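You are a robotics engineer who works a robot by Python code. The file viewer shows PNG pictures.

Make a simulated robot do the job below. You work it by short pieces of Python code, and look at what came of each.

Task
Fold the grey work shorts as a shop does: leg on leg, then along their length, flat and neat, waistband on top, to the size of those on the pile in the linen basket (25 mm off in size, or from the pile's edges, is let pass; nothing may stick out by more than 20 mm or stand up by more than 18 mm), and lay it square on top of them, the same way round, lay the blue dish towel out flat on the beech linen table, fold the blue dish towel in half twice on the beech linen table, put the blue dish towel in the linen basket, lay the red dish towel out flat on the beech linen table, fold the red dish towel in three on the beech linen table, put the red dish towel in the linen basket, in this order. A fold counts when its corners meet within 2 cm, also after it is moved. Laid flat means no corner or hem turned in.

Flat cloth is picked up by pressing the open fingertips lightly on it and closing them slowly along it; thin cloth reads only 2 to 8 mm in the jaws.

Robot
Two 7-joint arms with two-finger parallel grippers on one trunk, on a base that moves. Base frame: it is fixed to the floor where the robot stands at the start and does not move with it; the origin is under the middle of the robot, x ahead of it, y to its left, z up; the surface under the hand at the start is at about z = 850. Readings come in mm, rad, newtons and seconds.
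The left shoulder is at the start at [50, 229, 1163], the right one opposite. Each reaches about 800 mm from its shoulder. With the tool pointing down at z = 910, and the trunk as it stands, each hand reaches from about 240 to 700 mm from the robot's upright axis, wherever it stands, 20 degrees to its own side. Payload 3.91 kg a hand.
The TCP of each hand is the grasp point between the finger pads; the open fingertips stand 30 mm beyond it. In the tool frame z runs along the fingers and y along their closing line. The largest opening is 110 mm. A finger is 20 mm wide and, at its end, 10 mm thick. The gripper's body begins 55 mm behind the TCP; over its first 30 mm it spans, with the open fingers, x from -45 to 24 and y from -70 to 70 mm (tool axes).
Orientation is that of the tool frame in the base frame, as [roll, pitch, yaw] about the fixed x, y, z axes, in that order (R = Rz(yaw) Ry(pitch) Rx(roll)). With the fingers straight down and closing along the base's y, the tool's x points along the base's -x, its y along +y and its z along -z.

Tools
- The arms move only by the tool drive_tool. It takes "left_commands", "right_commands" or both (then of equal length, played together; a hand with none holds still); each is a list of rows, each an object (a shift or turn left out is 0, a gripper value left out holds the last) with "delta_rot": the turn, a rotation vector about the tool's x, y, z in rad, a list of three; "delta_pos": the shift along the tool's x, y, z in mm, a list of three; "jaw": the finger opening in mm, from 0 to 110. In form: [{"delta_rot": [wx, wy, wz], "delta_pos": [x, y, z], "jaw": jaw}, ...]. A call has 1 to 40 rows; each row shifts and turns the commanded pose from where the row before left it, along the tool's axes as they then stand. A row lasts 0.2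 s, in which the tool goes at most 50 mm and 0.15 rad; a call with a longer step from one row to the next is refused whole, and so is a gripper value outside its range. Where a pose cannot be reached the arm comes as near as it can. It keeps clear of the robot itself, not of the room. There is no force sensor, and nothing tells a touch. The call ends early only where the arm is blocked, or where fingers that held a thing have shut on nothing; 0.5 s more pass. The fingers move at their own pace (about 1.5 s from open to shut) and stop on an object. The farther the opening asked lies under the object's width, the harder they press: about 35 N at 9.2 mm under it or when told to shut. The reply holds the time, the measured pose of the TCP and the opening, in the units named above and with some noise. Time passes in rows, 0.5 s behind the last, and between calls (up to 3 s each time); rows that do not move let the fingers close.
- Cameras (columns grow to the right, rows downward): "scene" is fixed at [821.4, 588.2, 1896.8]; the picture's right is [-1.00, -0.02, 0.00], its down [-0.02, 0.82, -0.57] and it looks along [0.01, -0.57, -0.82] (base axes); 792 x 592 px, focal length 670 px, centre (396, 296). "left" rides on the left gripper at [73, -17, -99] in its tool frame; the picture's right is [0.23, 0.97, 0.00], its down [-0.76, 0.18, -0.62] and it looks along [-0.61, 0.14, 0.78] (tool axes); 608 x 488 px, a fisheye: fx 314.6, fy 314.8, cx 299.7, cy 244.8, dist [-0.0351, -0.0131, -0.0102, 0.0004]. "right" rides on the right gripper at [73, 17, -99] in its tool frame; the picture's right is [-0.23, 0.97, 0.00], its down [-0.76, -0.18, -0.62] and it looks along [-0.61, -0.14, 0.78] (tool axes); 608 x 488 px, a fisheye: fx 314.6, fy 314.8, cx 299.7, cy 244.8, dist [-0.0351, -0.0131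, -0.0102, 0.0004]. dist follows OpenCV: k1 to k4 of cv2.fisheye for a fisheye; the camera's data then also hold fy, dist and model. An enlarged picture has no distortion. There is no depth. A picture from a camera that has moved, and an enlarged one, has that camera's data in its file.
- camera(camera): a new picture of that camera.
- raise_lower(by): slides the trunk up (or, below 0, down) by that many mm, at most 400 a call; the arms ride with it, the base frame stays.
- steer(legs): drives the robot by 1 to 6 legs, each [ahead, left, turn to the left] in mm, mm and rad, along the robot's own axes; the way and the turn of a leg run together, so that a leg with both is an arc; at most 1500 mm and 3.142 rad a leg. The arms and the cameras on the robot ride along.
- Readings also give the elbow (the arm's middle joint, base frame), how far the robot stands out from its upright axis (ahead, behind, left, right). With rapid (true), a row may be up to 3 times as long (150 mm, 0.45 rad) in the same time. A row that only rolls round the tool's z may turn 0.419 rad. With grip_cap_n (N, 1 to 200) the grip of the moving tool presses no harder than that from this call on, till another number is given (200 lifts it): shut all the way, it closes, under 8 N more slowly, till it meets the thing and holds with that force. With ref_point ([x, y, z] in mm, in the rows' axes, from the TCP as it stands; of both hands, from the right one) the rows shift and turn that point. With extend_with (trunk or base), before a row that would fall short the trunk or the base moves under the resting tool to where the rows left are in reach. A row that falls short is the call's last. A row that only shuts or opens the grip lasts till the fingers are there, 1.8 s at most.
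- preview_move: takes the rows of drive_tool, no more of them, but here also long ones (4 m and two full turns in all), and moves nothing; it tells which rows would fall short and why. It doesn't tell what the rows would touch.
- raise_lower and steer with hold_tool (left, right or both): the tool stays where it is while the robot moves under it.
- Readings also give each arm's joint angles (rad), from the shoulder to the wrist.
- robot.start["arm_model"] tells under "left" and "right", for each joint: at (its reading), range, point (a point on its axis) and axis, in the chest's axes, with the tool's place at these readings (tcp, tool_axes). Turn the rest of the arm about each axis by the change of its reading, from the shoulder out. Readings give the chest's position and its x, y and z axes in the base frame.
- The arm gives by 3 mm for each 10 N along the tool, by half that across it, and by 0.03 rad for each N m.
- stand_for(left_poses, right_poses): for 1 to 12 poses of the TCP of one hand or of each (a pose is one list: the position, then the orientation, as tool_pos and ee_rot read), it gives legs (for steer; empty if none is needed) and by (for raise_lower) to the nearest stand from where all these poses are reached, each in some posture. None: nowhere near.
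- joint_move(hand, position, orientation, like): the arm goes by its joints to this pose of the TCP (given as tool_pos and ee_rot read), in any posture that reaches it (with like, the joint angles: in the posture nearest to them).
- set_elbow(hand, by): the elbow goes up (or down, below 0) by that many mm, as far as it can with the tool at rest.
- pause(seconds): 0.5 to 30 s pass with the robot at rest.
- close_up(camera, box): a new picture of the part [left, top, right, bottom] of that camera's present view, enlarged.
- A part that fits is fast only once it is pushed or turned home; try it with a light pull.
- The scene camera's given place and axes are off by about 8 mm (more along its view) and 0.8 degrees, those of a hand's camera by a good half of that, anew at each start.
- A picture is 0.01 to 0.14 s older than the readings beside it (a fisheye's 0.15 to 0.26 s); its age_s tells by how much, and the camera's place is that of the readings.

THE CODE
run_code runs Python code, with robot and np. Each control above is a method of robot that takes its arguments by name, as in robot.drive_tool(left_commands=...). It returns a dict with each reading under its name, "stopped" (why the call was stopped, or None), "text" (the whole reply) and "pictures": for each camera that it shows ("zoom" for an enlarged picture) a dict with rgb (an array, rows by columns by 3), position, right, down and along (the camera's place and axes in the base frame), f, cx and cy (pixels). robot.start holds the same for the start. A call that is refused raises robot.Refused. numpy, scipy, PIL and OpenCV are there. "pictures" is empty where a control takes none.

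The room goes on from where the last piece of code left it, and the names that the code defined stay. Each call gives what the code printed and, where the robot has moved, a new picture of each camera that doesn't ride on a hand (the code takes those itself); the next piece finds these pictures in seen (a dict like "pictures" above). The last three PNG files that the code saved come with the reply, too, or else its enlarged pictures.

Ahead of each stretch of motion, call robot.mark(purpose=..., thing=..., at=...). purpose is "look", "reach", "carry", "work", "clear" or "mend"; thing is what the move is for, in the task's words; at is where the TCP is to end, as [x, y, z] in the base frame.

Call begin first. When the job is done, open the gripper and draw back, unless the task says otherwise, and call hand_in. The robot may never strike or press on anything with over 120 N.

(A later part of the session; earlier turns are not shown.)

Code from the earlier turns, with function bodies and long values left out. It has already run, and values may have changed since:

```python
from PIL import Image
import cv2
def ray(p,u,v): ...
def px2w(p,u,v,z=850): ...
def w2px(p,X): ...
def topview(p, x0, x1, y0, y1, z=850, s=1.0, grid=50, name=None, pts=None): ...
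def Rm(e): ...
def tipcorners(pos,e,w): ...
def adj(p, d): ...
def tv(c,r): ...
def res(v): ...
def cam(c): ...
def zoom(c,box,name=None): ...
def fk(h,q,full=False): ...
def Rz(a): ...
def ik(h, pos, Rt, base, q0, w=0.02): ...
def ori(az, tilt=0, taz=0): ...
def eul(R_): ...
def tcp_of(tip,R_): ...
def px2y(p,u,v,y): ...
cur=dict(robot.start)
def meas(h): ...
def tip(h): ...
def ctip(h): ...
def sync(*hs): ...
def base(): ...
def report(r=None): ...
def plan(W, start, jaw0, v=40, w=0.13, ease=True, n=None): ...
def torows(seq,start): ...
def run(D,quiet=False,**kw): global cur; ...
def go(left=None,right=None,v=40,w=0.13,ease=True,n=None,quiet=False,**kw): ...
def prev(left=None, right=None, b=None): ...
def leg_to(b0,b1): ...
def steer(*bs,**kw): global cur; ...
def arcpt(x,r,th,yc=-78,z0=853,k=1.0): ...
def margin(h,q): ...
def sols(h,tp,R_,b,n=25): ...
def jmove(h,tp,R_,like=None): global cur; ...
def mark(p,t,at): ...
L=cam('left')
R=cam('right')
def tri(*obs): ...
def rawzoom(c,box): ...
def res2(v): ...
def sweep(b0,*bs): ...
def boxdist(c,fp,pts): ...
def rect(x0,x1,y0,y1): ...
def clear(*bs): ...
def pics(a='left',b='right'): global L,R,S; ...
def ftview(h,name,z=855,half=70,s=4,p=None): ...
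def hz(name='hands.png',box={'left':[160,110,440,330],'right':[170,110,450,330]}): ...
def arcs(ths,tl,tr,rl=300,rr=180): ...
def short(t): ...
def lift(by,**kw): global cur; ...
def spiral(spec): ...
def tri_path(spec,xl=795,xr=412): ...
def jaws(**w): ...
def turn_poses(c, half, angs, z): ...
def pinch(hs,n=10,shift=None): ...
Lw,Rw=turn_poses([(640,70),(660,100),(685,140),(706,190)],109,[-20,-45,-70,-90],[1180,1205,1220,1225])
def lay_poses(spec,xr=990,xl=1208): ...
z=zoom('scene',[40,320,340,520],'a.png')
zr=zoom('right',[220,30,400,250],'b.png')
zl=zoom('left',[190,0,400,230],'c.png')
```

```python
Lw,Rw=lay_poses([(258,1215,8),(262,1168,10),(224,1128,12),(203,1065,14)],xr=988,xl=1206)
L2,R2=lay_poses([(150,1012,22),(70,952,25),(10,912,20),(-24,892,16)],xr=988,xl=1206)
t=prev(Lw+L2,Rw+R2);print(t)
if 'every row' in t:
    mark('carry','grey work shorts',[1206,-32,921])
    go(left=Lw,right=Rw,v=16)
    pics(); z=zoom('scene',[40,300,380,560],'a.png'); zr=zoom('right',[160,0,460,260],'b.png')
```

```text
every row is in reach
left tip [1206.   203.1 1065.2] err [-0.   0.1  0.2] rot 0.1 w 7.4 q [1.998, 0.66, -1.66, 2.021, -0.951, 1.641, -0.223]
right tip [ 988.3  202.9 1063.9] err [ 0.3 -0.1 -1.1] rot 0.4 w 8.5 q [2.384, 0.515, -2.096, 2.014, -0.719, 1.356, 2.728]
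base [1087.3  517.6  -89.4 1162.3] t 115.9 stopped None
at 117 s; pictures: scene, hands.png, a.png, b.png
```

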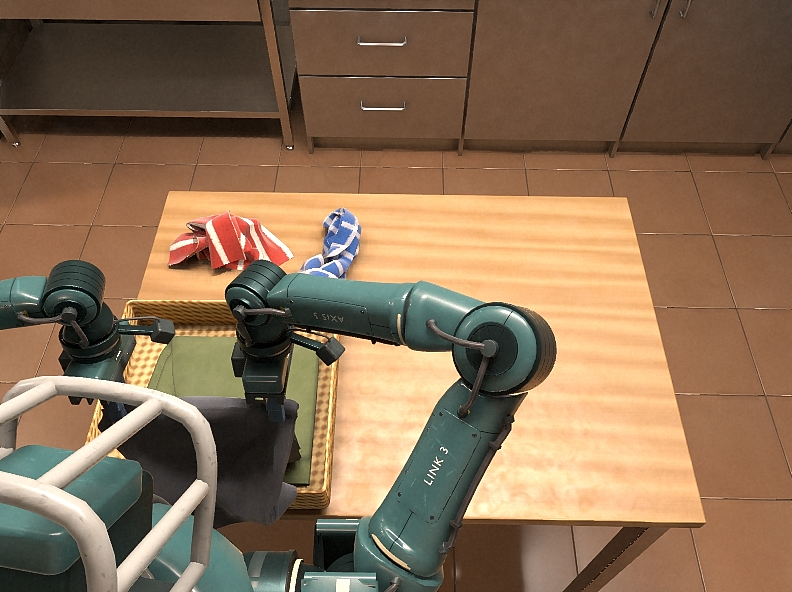

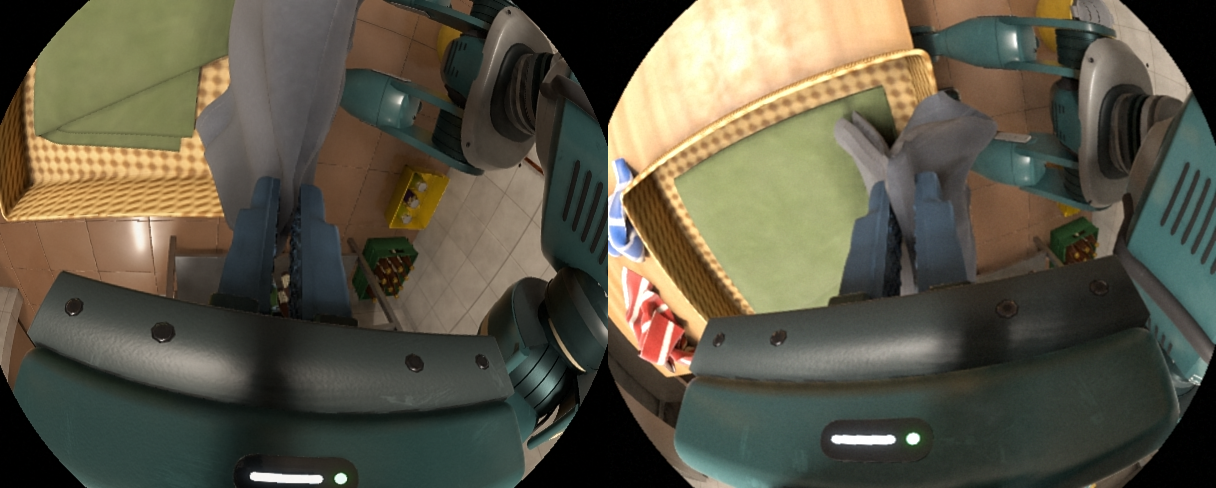

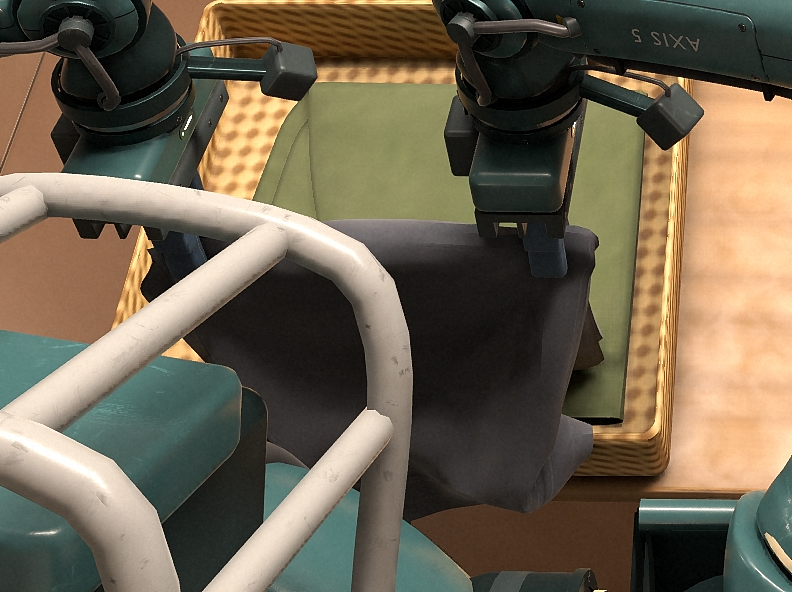

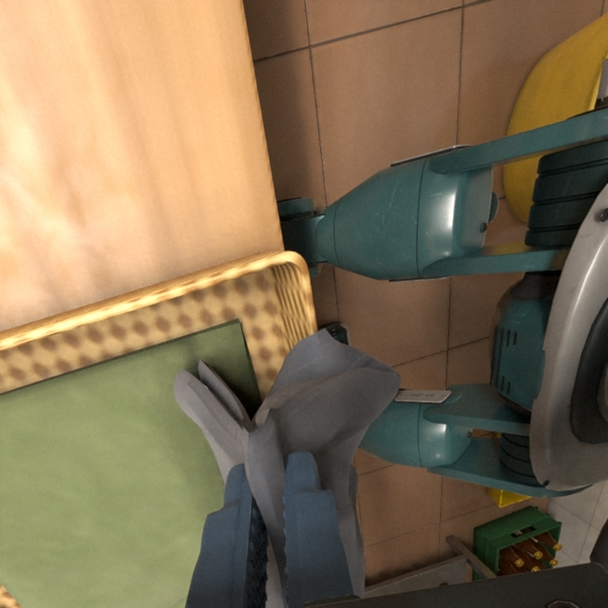

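```python
def bright(im,g=0.55): return np.clip(255*(im/255.)**g,0,255).astype(np.uint8)
z=zoom('scene',[200,440,340,545]); Image.fromarray(bright(z['rgb'])).save('a.png')
zr=zoom('right',[220,70,400,230]); Image.fromarray(bright(zr['rgb'],.8)).save('b.png')
zl=zoom('left',[180,40,380,240]); Image.fromarray(bright(zl['rgb'],.8)).save('c.png')
```

```text
at 117 s; pictures: a.png, b.png, c.png
```

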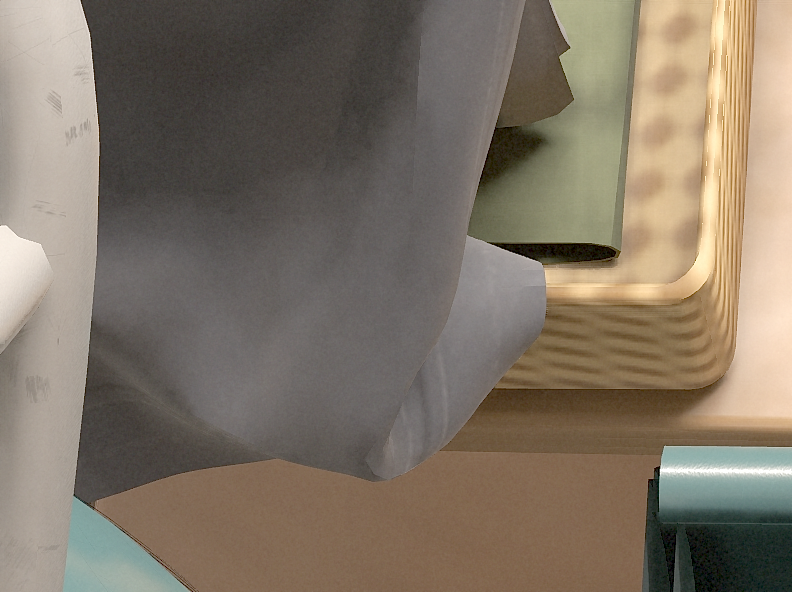

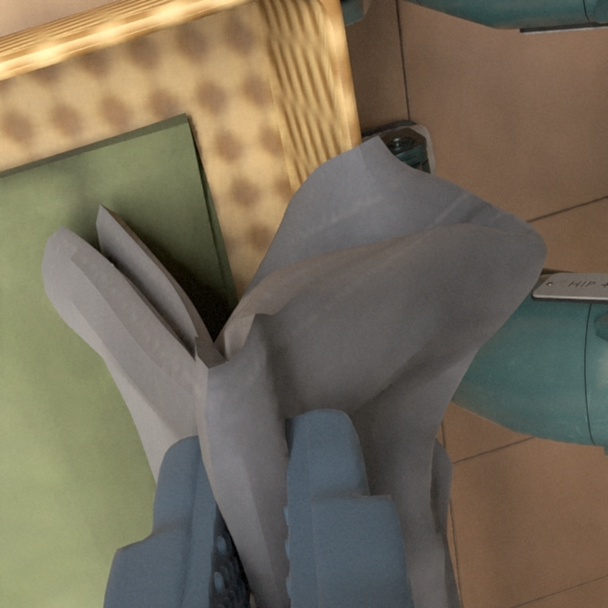

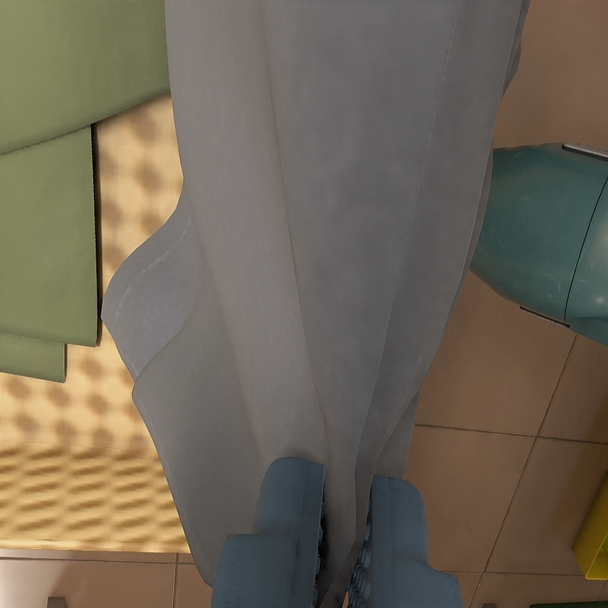

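```python
Lw,Rw=lay_poses([(212,1140,14),(245,1212,16),(280,1205,18),(283,1138,18)],xr=988,xl=1206)
t=prev(Lw,Rw);print(t)
if 'every row' in t:
    mark('mend','grey work shorts',[1206,274,1167])
    go(left=Lw,right=Rw,v=16)
    pics(); z=zoom('scene',[40,340,380,592]); Image.fromarray(bright(z['rgb'])).save('a.png'); zr=zoom('right',[160,0,460,260],'b.png')
```

```text
every row is in reach
left tip [1205.7  282.8 1137.5] err [-0.3 -0.2 -0.5] rot 0.2 w 7.1 q [2.173, 0.684, -1.541, 2.119, -0.642, 1.698, -0.07]
right tip [ 987.8  283.4 1137.2] err [-0.2  0.4 -0.8] rot 0.1 w 8.5 q [2.569, 0.581, -1.969, 2.108, -0.457, 1.491, 2.822]
base [1087.3  517.5  -89.4 1162.6] t 120.7 stopped None
at 123 s; pictures: scene, hands.png, a.png, b.png
```

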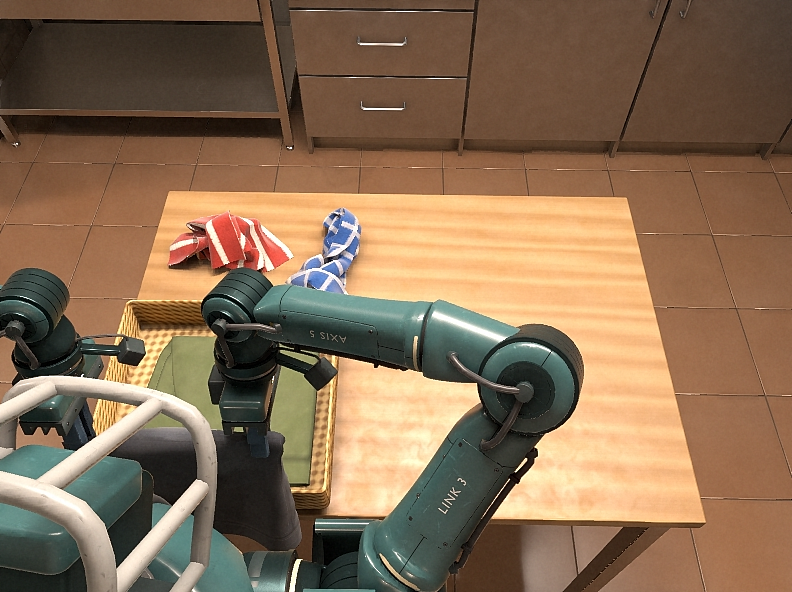

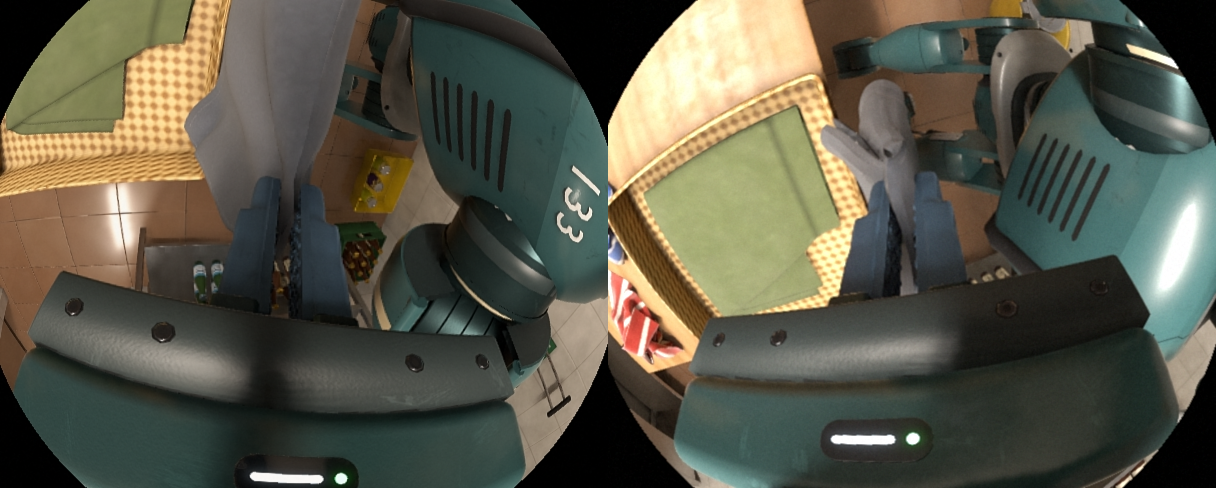

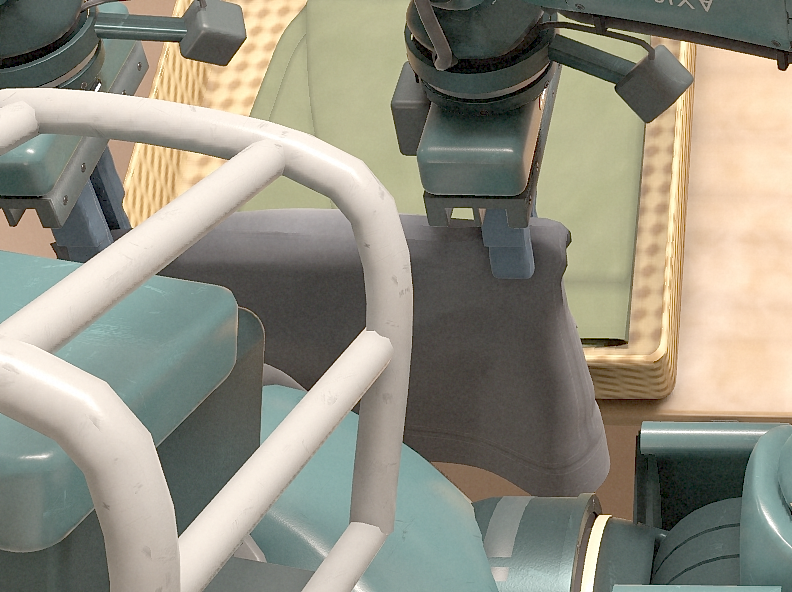

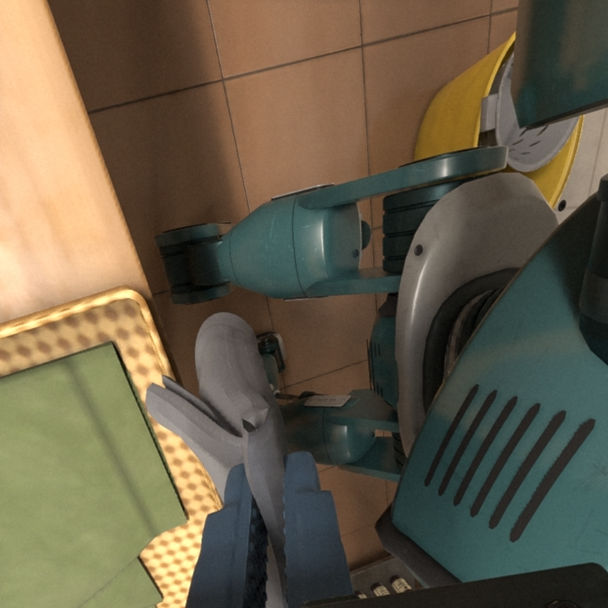

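```python
print(tri((z,607,470),(zr,225,314)), 'hems',[px2w(zr,u,v_,955).round(0) for u,v_ in [(150,388),(164,376)]],px2w(L,186,124,955).round(0))
Lw,Rw=lay_poses([(240,1134,14),(228,1110,14),(220,1062,16)],xr=988,xl=1206)
t=prev(Lw,Rw);print(t)
if 'every row' in t:
    mark('carry','grey work shorts',[1206,-32,921])
    go(left=Lw,right=Rw,v=14)
    pics(); z=zoom('scene',[40,340,380,592]); Image.fromarray(bright(z['rgb'])).save('a.png'); zr=zoom('right',[200,50,420,240],'b.png')
```

```text
(array([962.5, 320.3, 910.9]), array([0.5, 0.5])) hems [array([986., 247., 955.]), array([981., 259., 955.])] [1232.  238.  955.]
every row is in reach
left tip [1205.8  219.8 1062.2] err [-0.2 -0.2  0.2] rot 0.4 w 7.1 q [1.998, 0.668, -1.662, 2.066, -0.925, 1.625, -0.19]
right tip [ 988.2  219.8 1062. ] err [ 0.2 -0.2  0. ] rot 0.1 w 8.5 q [2.384, 0.525, -2.093, 2.054, -0.691, 1.349, 2.745]
base [1087.3  517.5  -89.4 1163. ] t 125.3 stopped None
at 126 s; pictures: scene, hands.png, a.png, b.png
```

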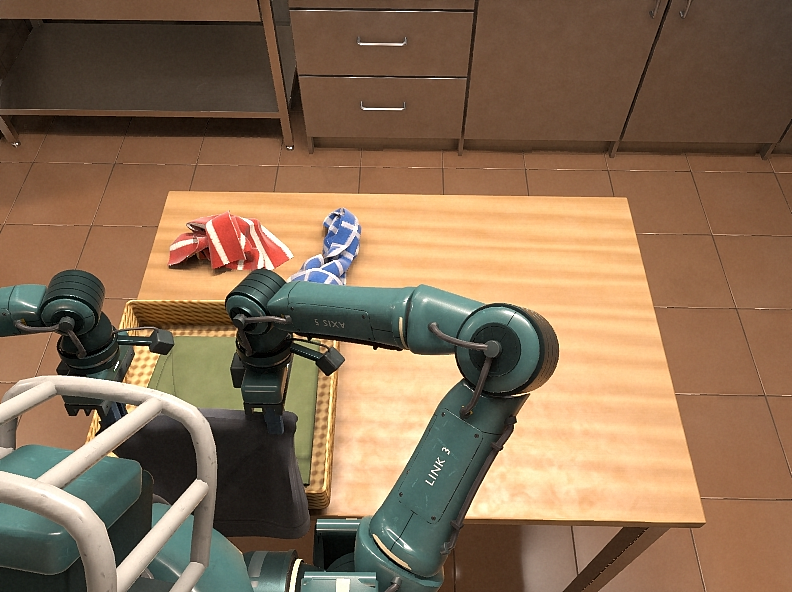

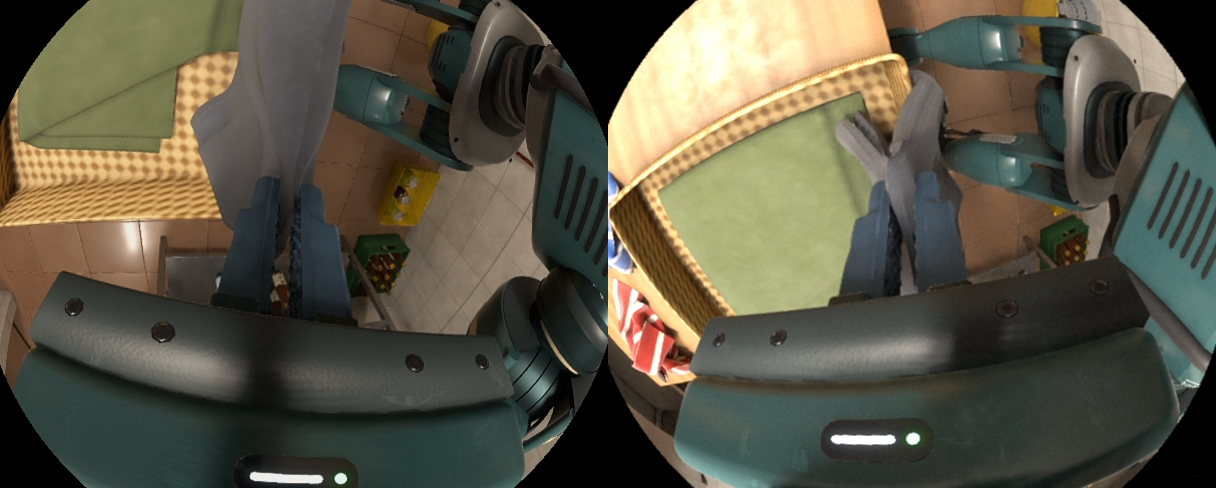

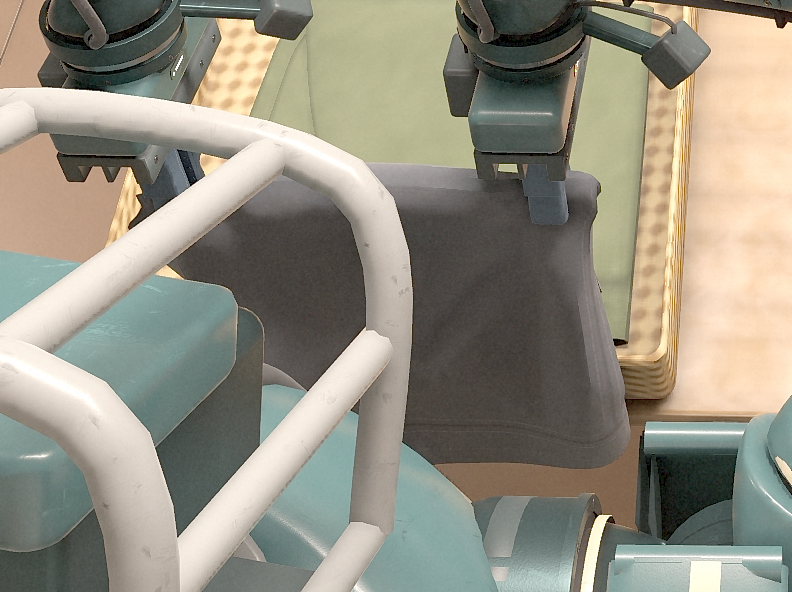

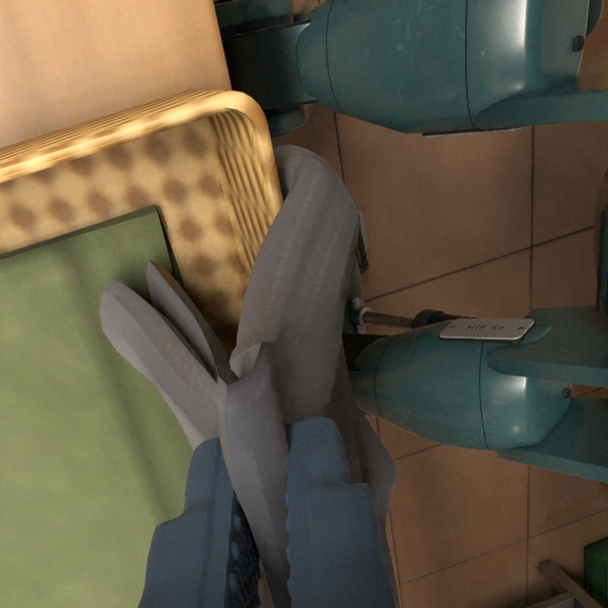

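```python
Lw,Rw=lay_poses([(170,1036,22),(110,996,28),(62,955,28)],xr=988,xl=1206)
t=prev(Lw,Rw);print(t)
if 'every row' in t:
    go(left=Lw,right=Rw,v=14)
    pics(); z=zoom('scene',[60,300,360,530]); Image.fromarray(bright(z['rgb'],.7)).save('a.png'); zr=zoom('right',[220,40,500,300],'b.png')
```

```text
every row is in reach
left tip [1206.5   61.8  955.6] err [ 0.5 -0.2  0.6] rot 0.3 w 7.1 q [1.676, 0.365, -1.796, 1.223, -1.054, 1.759, -0.735]
right tip [988.4  61.3 954.5] err [ 0.4 -0.7 -0.5] rot 0.3 w 8.5 q [1.883, 0.25, -2.185, 1.215, -0.737, 1.574, 2.292]
base [1087.3  517.5  -89.4 1162.6] t 130.1 stopped None
at 130 s; pictures: scene, hands.png, a.png, b.png
```

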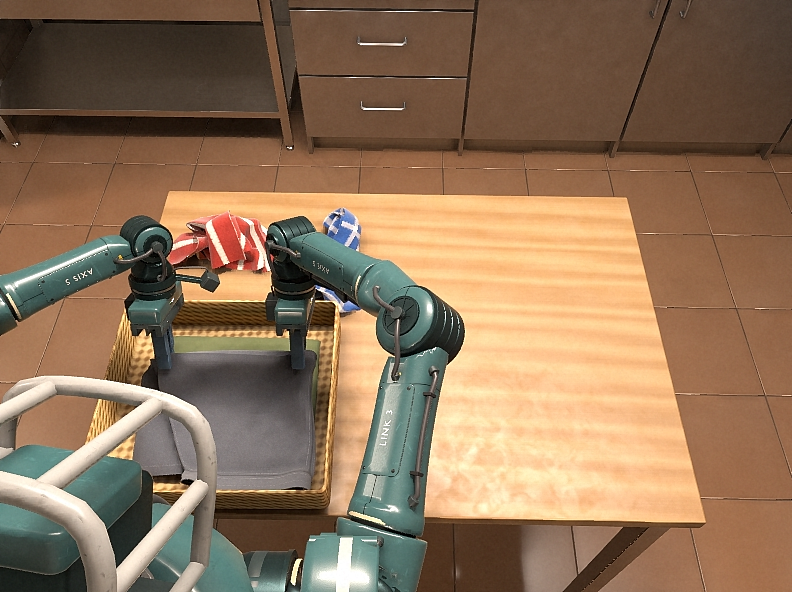

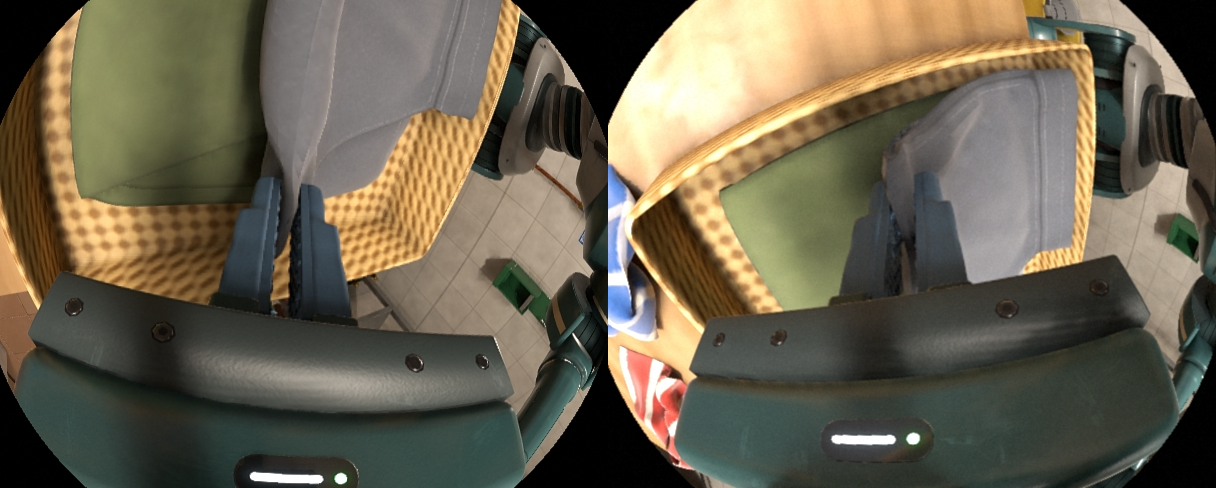

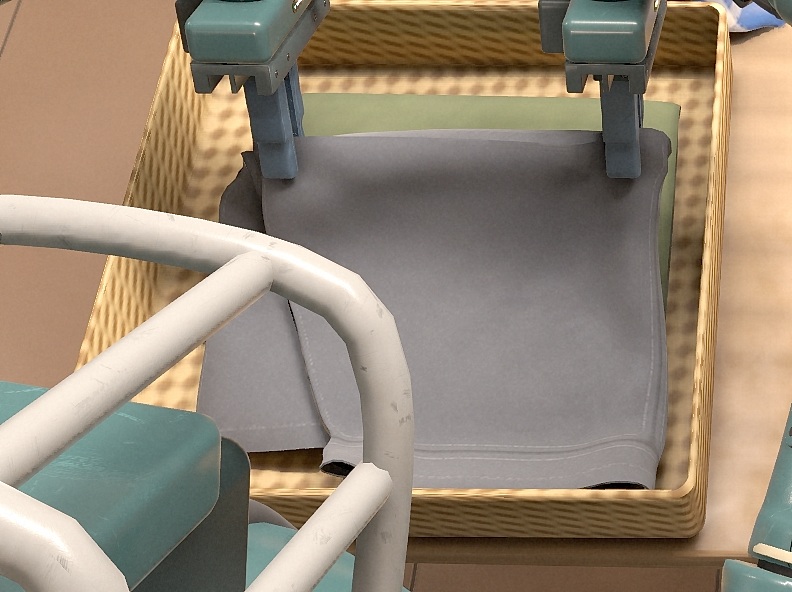

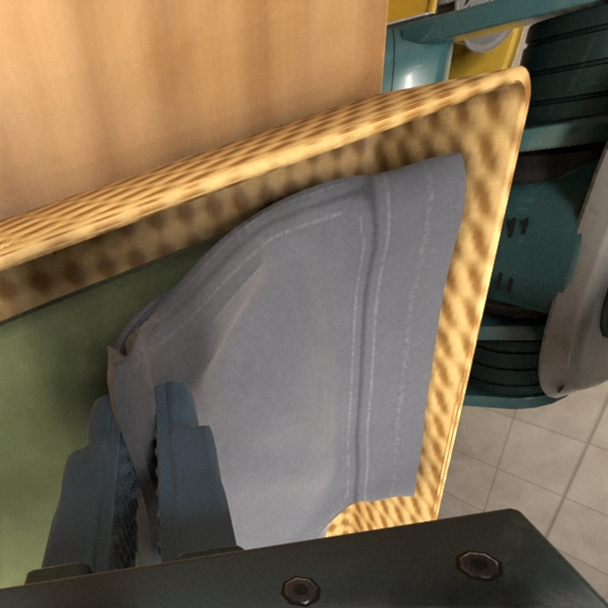

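```python
Lw,Rw=lay_poses([(25,925,24),(-12,899,18)],xr=988,xl=1206)
t=prev(Lw,Rw);print(t)
GREEN=np.array([[968,-45],[1238,-50],[1254,-15],[1267,139],[1251,152],[1175,150],[1156,185],[1156,220],[964,224]],float)
def pileview(p,z=880,name=None,s=1.8):
    im=topview(p,900,1330,-110,290,z=z,s=s)
    cv2.polylines(im,[np.round(np.c_[(1330-GREEN[:,0])*s,(GREEN[:,1]+110)*s]).astype(np.int32)],True,(255,0,255),1)
    if name: Image.fromarray(im).save(name)
    return im
if 'every row' in t:
    go(left=Lw,right=Rw,v=12)
    pics(); z=zoom('scene',[60,280,360,530]); pileview(z,name='a.png'); Image.fromarray(np.hstack([pileview(L,s=1.4),pileview(R,s=1.4)])).save('b.png')
```

```text
every row is in reach
left tip [1206.5  -11.7  900.2] err [0.5 0.3 1.2] rot 0.5 w 7.1 q [1.588, 0.232, -1.829, 0.923, -1.21, 1.632, -0.913]
right tip [988.2 -12.1 899.6] err [ 0.2 -0.1  0.6] rot 0.2 w 8.5 q [1.733, 0.157, -2.173, 0.934, -0.887, 1.478, 2.178]
base [1087.3  517.7  -89.4 1162.7] t 132.5 stopped None
at 133 s; pictures: scene, hands.png, a.png, b.png
```

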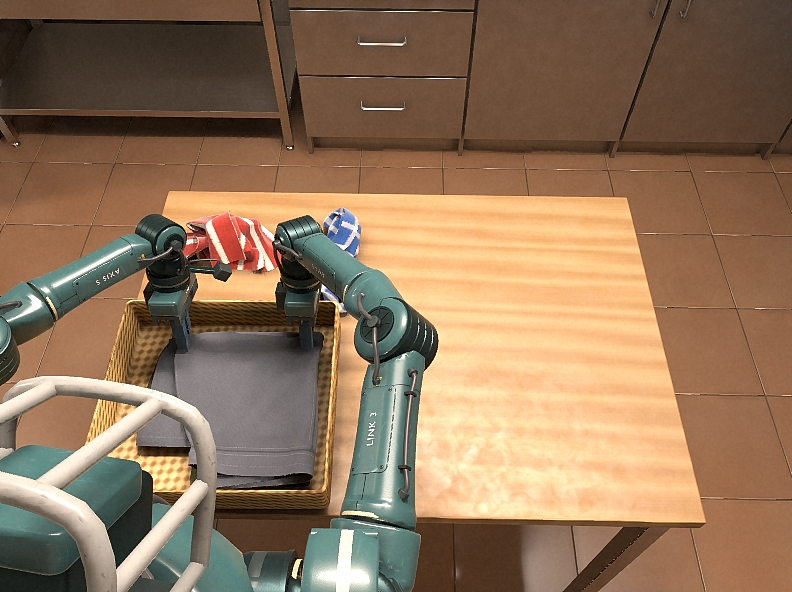

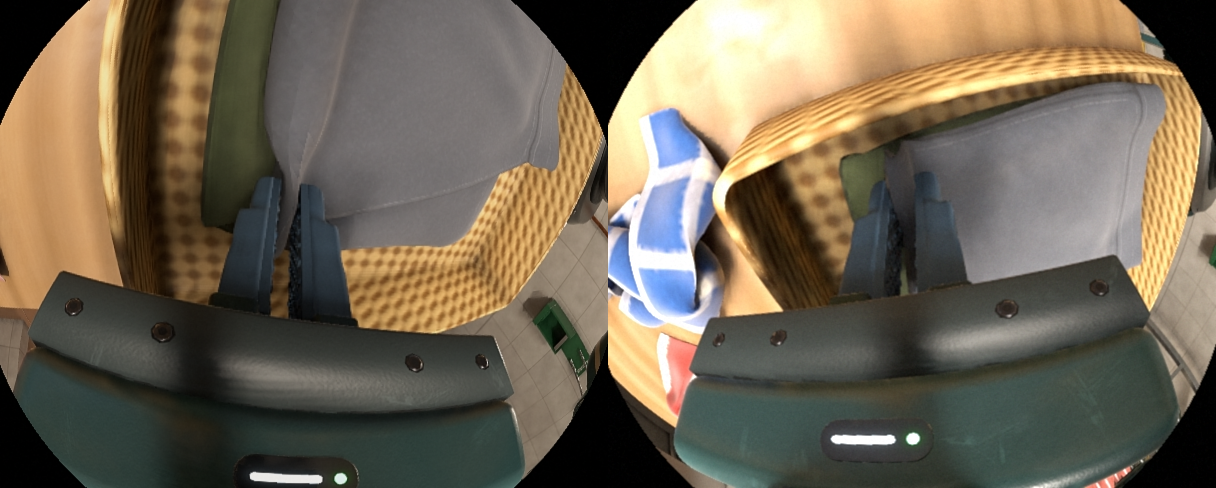

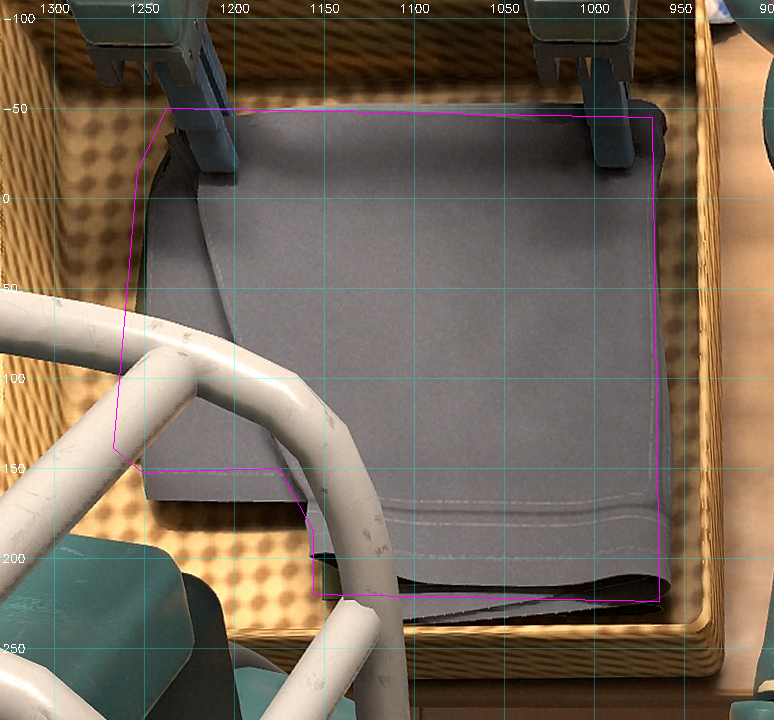

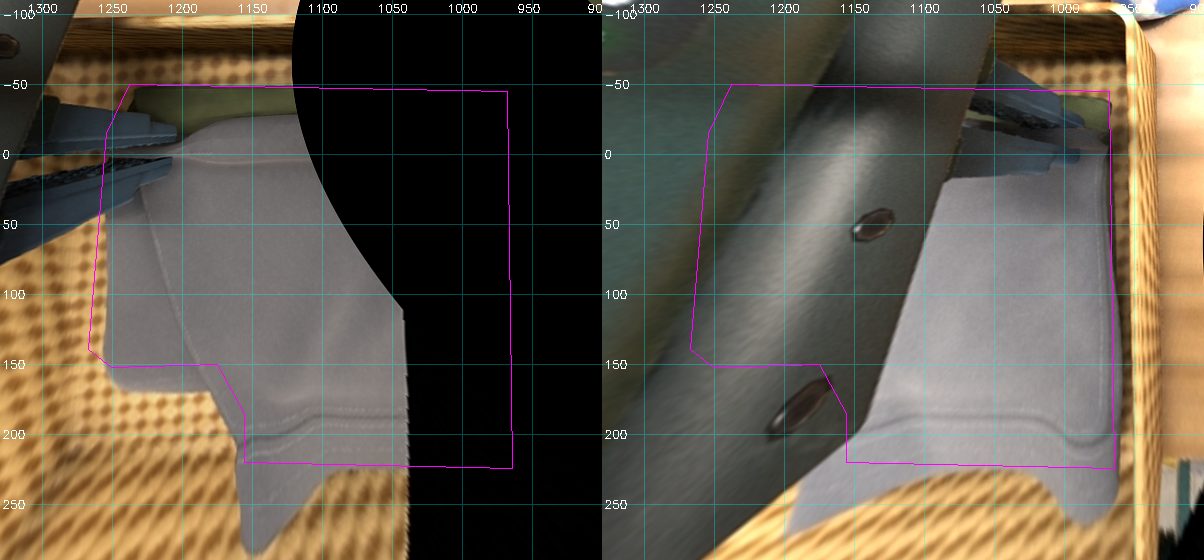

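```python
Lw,Rw=lay_poses([(-21,891,15)],xr=991,xl=1209)
go(left=Lw,right=Rw,v=5)
mark('clear','grey work shorts',[1209,-30,1030])
jaws(left=30,right=30)
go(left=[([1209,-30,925],ori(0,13,90),34),([1209,-10,1010],ori(0,5,90),34)],right=[([991,-30,925],ori(0,13,90),34),([991,-10,1010],ori(0,5,90),34)],v=20)
pics(); z=zoom('scene',[60,280,360,530],'c.png'); pileview(z,name='a.png'); Image.fromarray(np.hstack([pileview(L,s=1.4),pileview(R,s=1.4)])).save('b.png')
```

```text
left tip [1209.7  -21.   892.7] err [0.7 0.  1.7] rot 0.2 w 7.4 q [1.585, 0.248, -1.833, 0.944, -1.241, 1.578, -0.918]
right tip [991.3 -20.7 892.1] err [0.3 0.3 1.1] rot 0.1 w 8.5 q [1.728, 0.15, -2.178, 0.937, -0.913, 1.428, 2.185]
base [1087.2  517.9  -89.5 1162.7] t 133.9 stopped None
left tip [1209.7  -10.1 1010.6] err [ 0.7 -0.1  0.6] rot 0.1 w 33.4 q [1.838, 0.391, -1.794, 1.272, -1.237, 1.592, -0.733]
right tip [ 991.9  -10.  1010.5] err [ 0.9 -0.   0.5] rot 0.2 w 33.6 q [2.028, 0.279, -2.129, 1.26, -0.946, 1.403, 2.354]
base [1087.3  517.5  -89.4 1163.2] t 141.2 stopped None
at 141 s; pictures: scene, c.png, a.png, b.png
```

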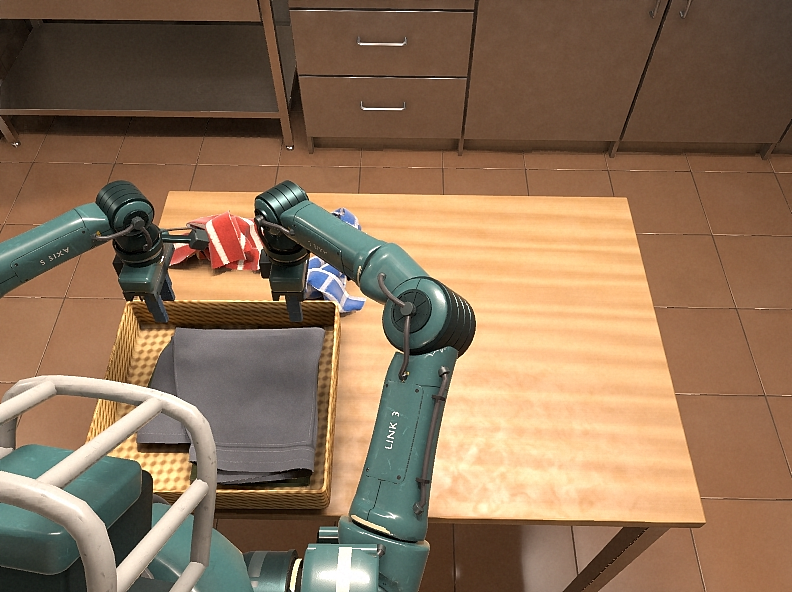

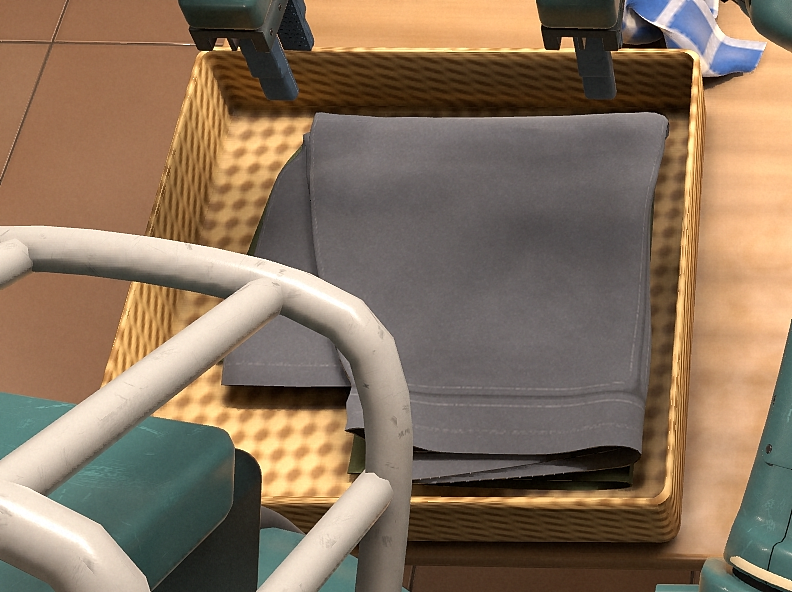

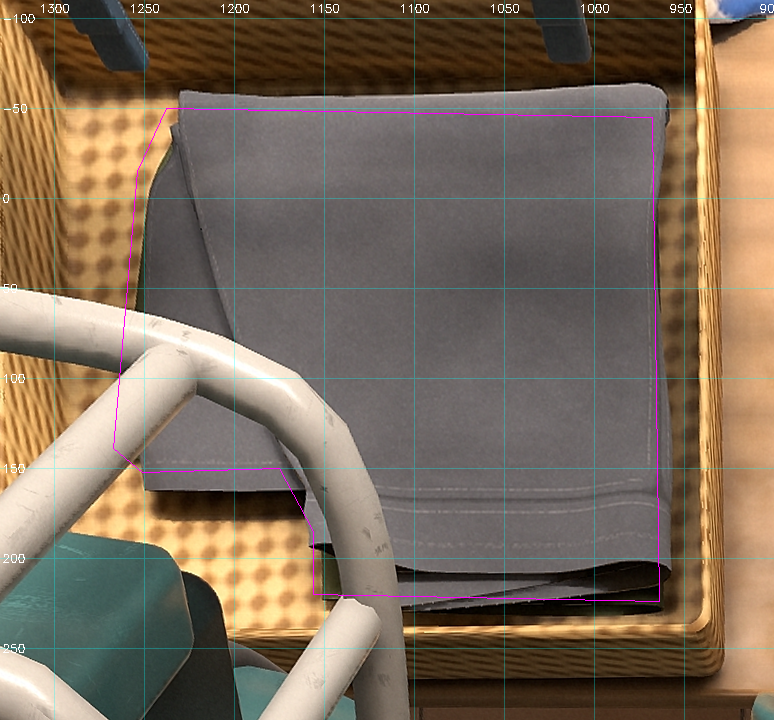

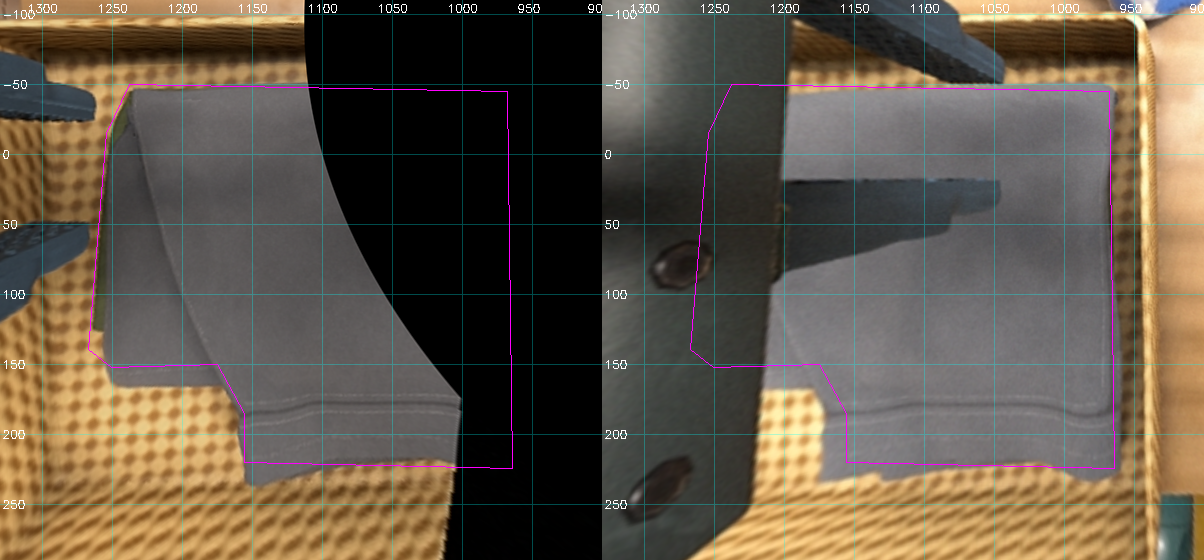

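```python
from scipy.ndimage import gaussian_filter, uniform_filter
def mosaic(c,boxes): return [zoom(c,b) for b in boxes]
def rect_multi(ps,x0,x1,y0,y1,z,s):
    xs=np.arange(x1,x0,-1/s); ys=np.arange(y0,y1,1/s); X,Y=np.meshgrid(xs,ys); W=np.stack([X,Y,np.full_like(X,z)],-1)
    acc=np.zeros(X.shape,np.float32); wt=np.zeros(X.shape,np.float32)
    for p in ps:
        if 'g' not in p: p['g']=np.log(p['rgb'].astype(np.float32).mean(2)+8)
        uv=w2px(p,W).astype(np.float32); H,Wd=p['g'].shape
        m=((uv[...,0]>1)&(uv[...,0]<Wd-2)&(uv[...,1]>1)&(uv[...,1]<H-2)).astype(np.float32)
        acc+=m*cv2.remap(p['g'],uv[...,0],uv[...,1],cv2.INTER_LINEAR); wt+=m
    return acc/np.maximum(wt,1e-6),wt>0
def tiles(c,x0,x1,y0,y1,z,size):
    p=cam(c); X,Y=np.meshgrid(np.linspace(x0,x1,12),np.linspace(y0,y1,12)); uv=w2px(p,np.stack([X,Y,0*X+z],-1)).reshape(-1,2)
    H,Wd=p['rgb'].shape[:2]; u0,v0=np.clip(uv.min(0),0,[Wd,H]); u1,v1=np.clip(uv.max(0),0,[Wd,H]); out=[]
    nu=max(1,int(np.ceil((u1-u0)/size))); nv=max(1,int(np.ceil((v1-v0)/size)))
    for i in range(nu):
        for j in range(nv):
            b=[max(0,u0+(u1-u0)*i/nu-4),max(0,v0+(v1-v0)*j/nv-4),min(Wd,u0+(u1-u0)*(i+1)/nu+4),min(H,v0+(v1-v0)*(j+1)/nv+4)]
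            try: out.append(zoom(c,b))
            except Exception as e: print(e)
    return out
def hp(a): 
    b=gaussian_filter(a,0.9)-gaussian_filter(a,4); return np.clip(b,-0.02,0.02)
def ncc(a,b,k):
    return uniform_filter(a*b,k)/np.sqrt(uniform_filter(a*a,k)*uniform_filter(b*b,k)+1e-14)
REG=(940,1290,-75,250)
TS=tiles('scene',*REG,885,130);TL=tiles('left',*REG,885,150);TR=tiles('right',*REG,885,150)
print(len(TS),len(TL),len(TR))
ims=[hp(rect_multi(T_,*REG,888,1.5)[0]) for T_ in (TS,TL,TR)]
Image.fromarray(np.uint8(np.hstack(ims)*6000+128)).save('a.png')
```

```text
4 6 6
at 141 s; pictures: a.png
```

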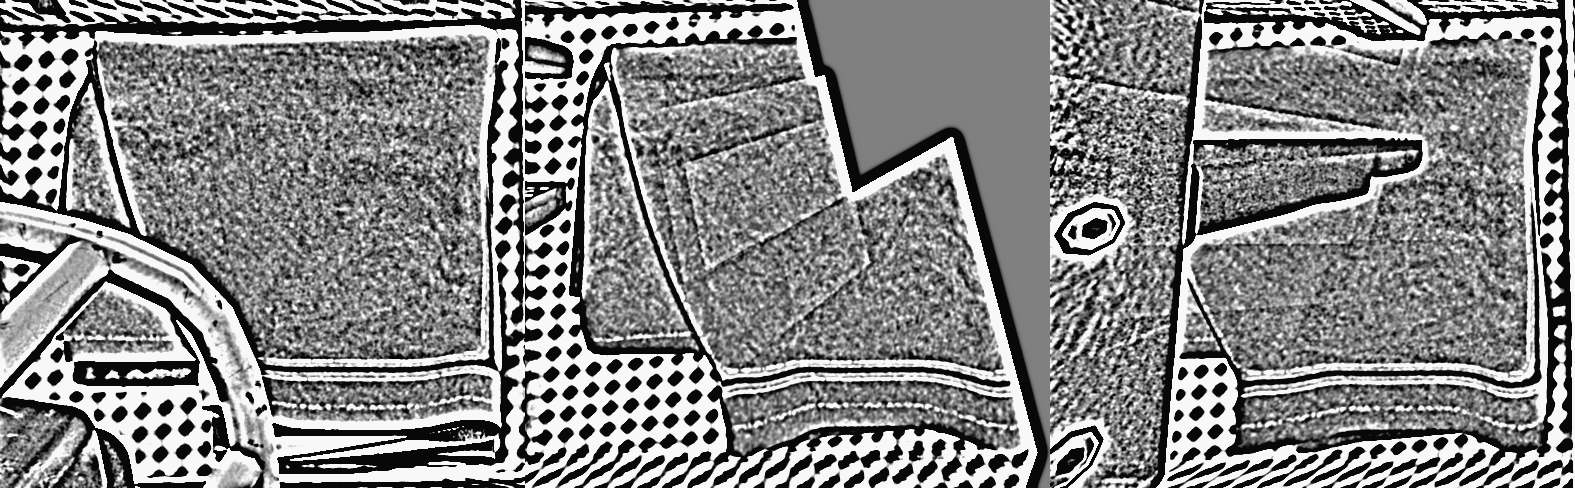

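```python
import matplotlib
matplotlib.use('Agg'); import matplotlib.pyplot as plt
def stereo(TA,TB,reg,zs,s=1.5,k=27,offs=range(-12,13,2)):
    A=[hp(rect_multi(TA,*reg,z_,s)[0]) for z_ in zs]; B=[hp(rect_multi(TB,*reg,z_,s)[0]) for z_ in zs]
    def vol(dx,dy): return np.array([ncc(a,np.roll(b,(dy,dx),(0,1)),k) for a,b in zip(A,B)])
    sc={}
    for dx in offs:
        m=vol(dx,0).max(0); sc[dx]=np.mean(m[60:-110,150:-60])
    best=max(sc,key=sc.get)
    for dx in (best-1,best+1): sc[dx]=np.mean(vol(dx,0).max(0)[60:-110,150:-60])
    best=max(sc,key=sc.get); V_=vol(best,0); print({k_:round(float(x),3) for k_,x in sc.items()})
    return np.array(zs)[V_.argmax(0)],V_.max(0)
zs=np.arange(850,925,1.0)
HL,CL=stereo(TS,TL,REG,zs);HR,CR=stereo(TS,TR,REG,zs)
def showH(pairs,reg,name,lo=860,hi=920,thr=.3):
    fig,ax=plt.subplots(1,len(pairs),figsize=(7.5*len(pairs),6.5),squeeze=False)
    for a,(H_,C_) in zip(ax[0],pairs):
        im=a.imshow(np.where(C_>thr,H_,np.nan),extent=[reg[1],reg[0],reg[3],reg[2]],vmin=lo,vmax=hi,cmap='turbo'); plt.colorbar(im,ax=a)
    plt.tight_layout(); plt.savefig(name,dpi=90); plt.close()
showH([(HL,CL),(HR,CR)],REG,'a.png')
```

```text
Traceback (most recent call last):
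  File "code70", line 2, in <module>
    import matplotlib
ModuleNotFoundError: No module named 'matplotlib'
at 141 s; pictures: none, as the robot has not moved
```

```python
def stereo(TA,TB,reg,zs,s=1.5,k=27,offs=range(-12,13,2),core=(slice(60,-110),slice(150,-60))):
    A=[hp(rect_multi(TA,*reg,z_,s)[0]) for z_ in zs]; B=[hp(rect_multi(TB,*reg,z_,s)[0]) for z_ in zs]
    def vol(dx,dy): return np.array([ncc(a,np.roll(b,(dy,dx),(0,1)),k) for a,b in zip(A,B)])
    sc={}
    for dx in offs: sc[dx]=np.mean(vol(dx,0).max(0)[core])
    best=max(sc,key=sc.get)
    for dx in (best-1,best+1): sc[dx]=np.mean(vol(dx,0).max(0)[core])
    best=max(sc,key=sc.get); V_=vol(best,0); print({k_:round(float(x),3) for k_,x in sc.items()})
    return np.array(zs)[V_.argmax(0)],V_.max(0)
def showH(pairs,reg,name,lo=860,hi=920,thr=.3,s=1.5):
    out=[]
    for H_,C_ in pairs:
        im=cv2.applyColorMap(np.uint8(np.clip((H_-lo)/(hi-lo),0,1)*255),cv2.COLORMAP_TURBO)[...,::-1].copy(); im[C_<thr]=40
        for r in range(20,H_.shape[0]-10,36):
            for c in range(22,H_.shape[1]-10,44):
                m=C_[r-6:r+7,c-6:c+7]>thr
                if m.mean()>.6: cv2.putText(im,'%d'%np.median(H_[r-6:r+7,c-6:c+7][m]),(c-13,r+4),0,.4,(0,0,0),1)
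        out.append(im)
    Image.fromarray(np.hstack(out)).save(name)
zs=np.arange(850,925,1.0)
HL,CL=stereo(TS,TL,REG,zs);HR,CR=stereo(TS,TR,REG,zs)
showH([(HL,CL),(HR,CR)],REG,'a.png')
```

```text
{-12: 0.254, -10: 0.254, -8: 0.254, -6: 0.256, -4: 0.256, -2: 0.256, 0: 0.26, 2: 0.258, 4: 0.262, 6: 0.315, 8: 0.391, 10: 0.298, 12: 0.264, 7: 0.371, 9: 0.353}
{-12: 0.28, -10: 0.287, -8: 0.29, -6: 0.289, -4: 0.291, -2: 0.305, 0: 0.334, 2: 0.363, 4: 0.337, 6: 0.296, 8: 0.29, 10: 0.291, 12: 0.292, 1: 0.352, 3: 0.357}
at 141 s; pictures: a.png
```

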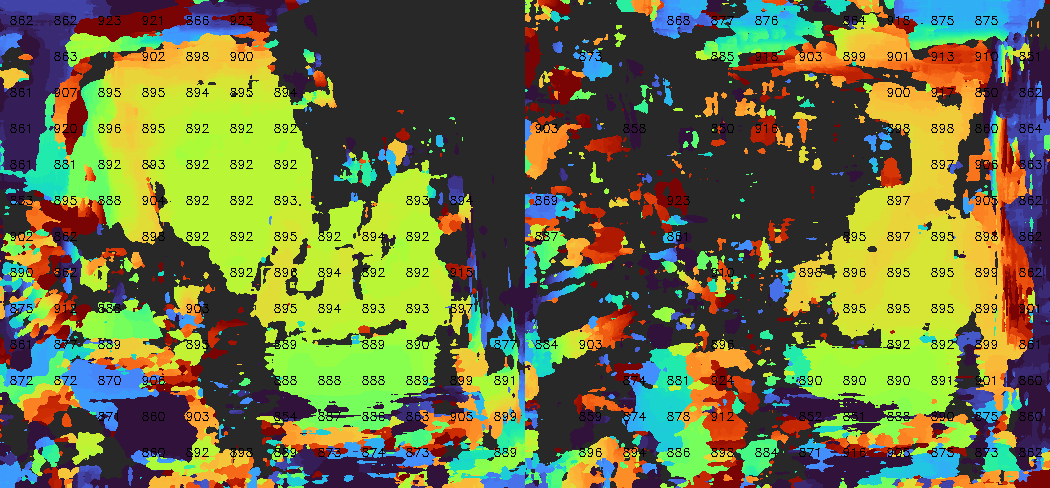

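```python
def boxat(c,X,half):
    u,v_=w2px(cam(c),X); return [u-half,v_-half*.75,u+half,v_+half*.75]
zs1=zoom('scene',[170,440,250,500]); Image.fromarray(bright(zs1['rgb'],.7)).save('a.png')
zl1=zoom('left',boxat('left',[1145,200,900],55),'b.png'); zr1=zoom('right',boxat('right',[1130,200,900],55),'c.png')
```

```text
at 141 s; pictures: a.png, b.png, c.png
```

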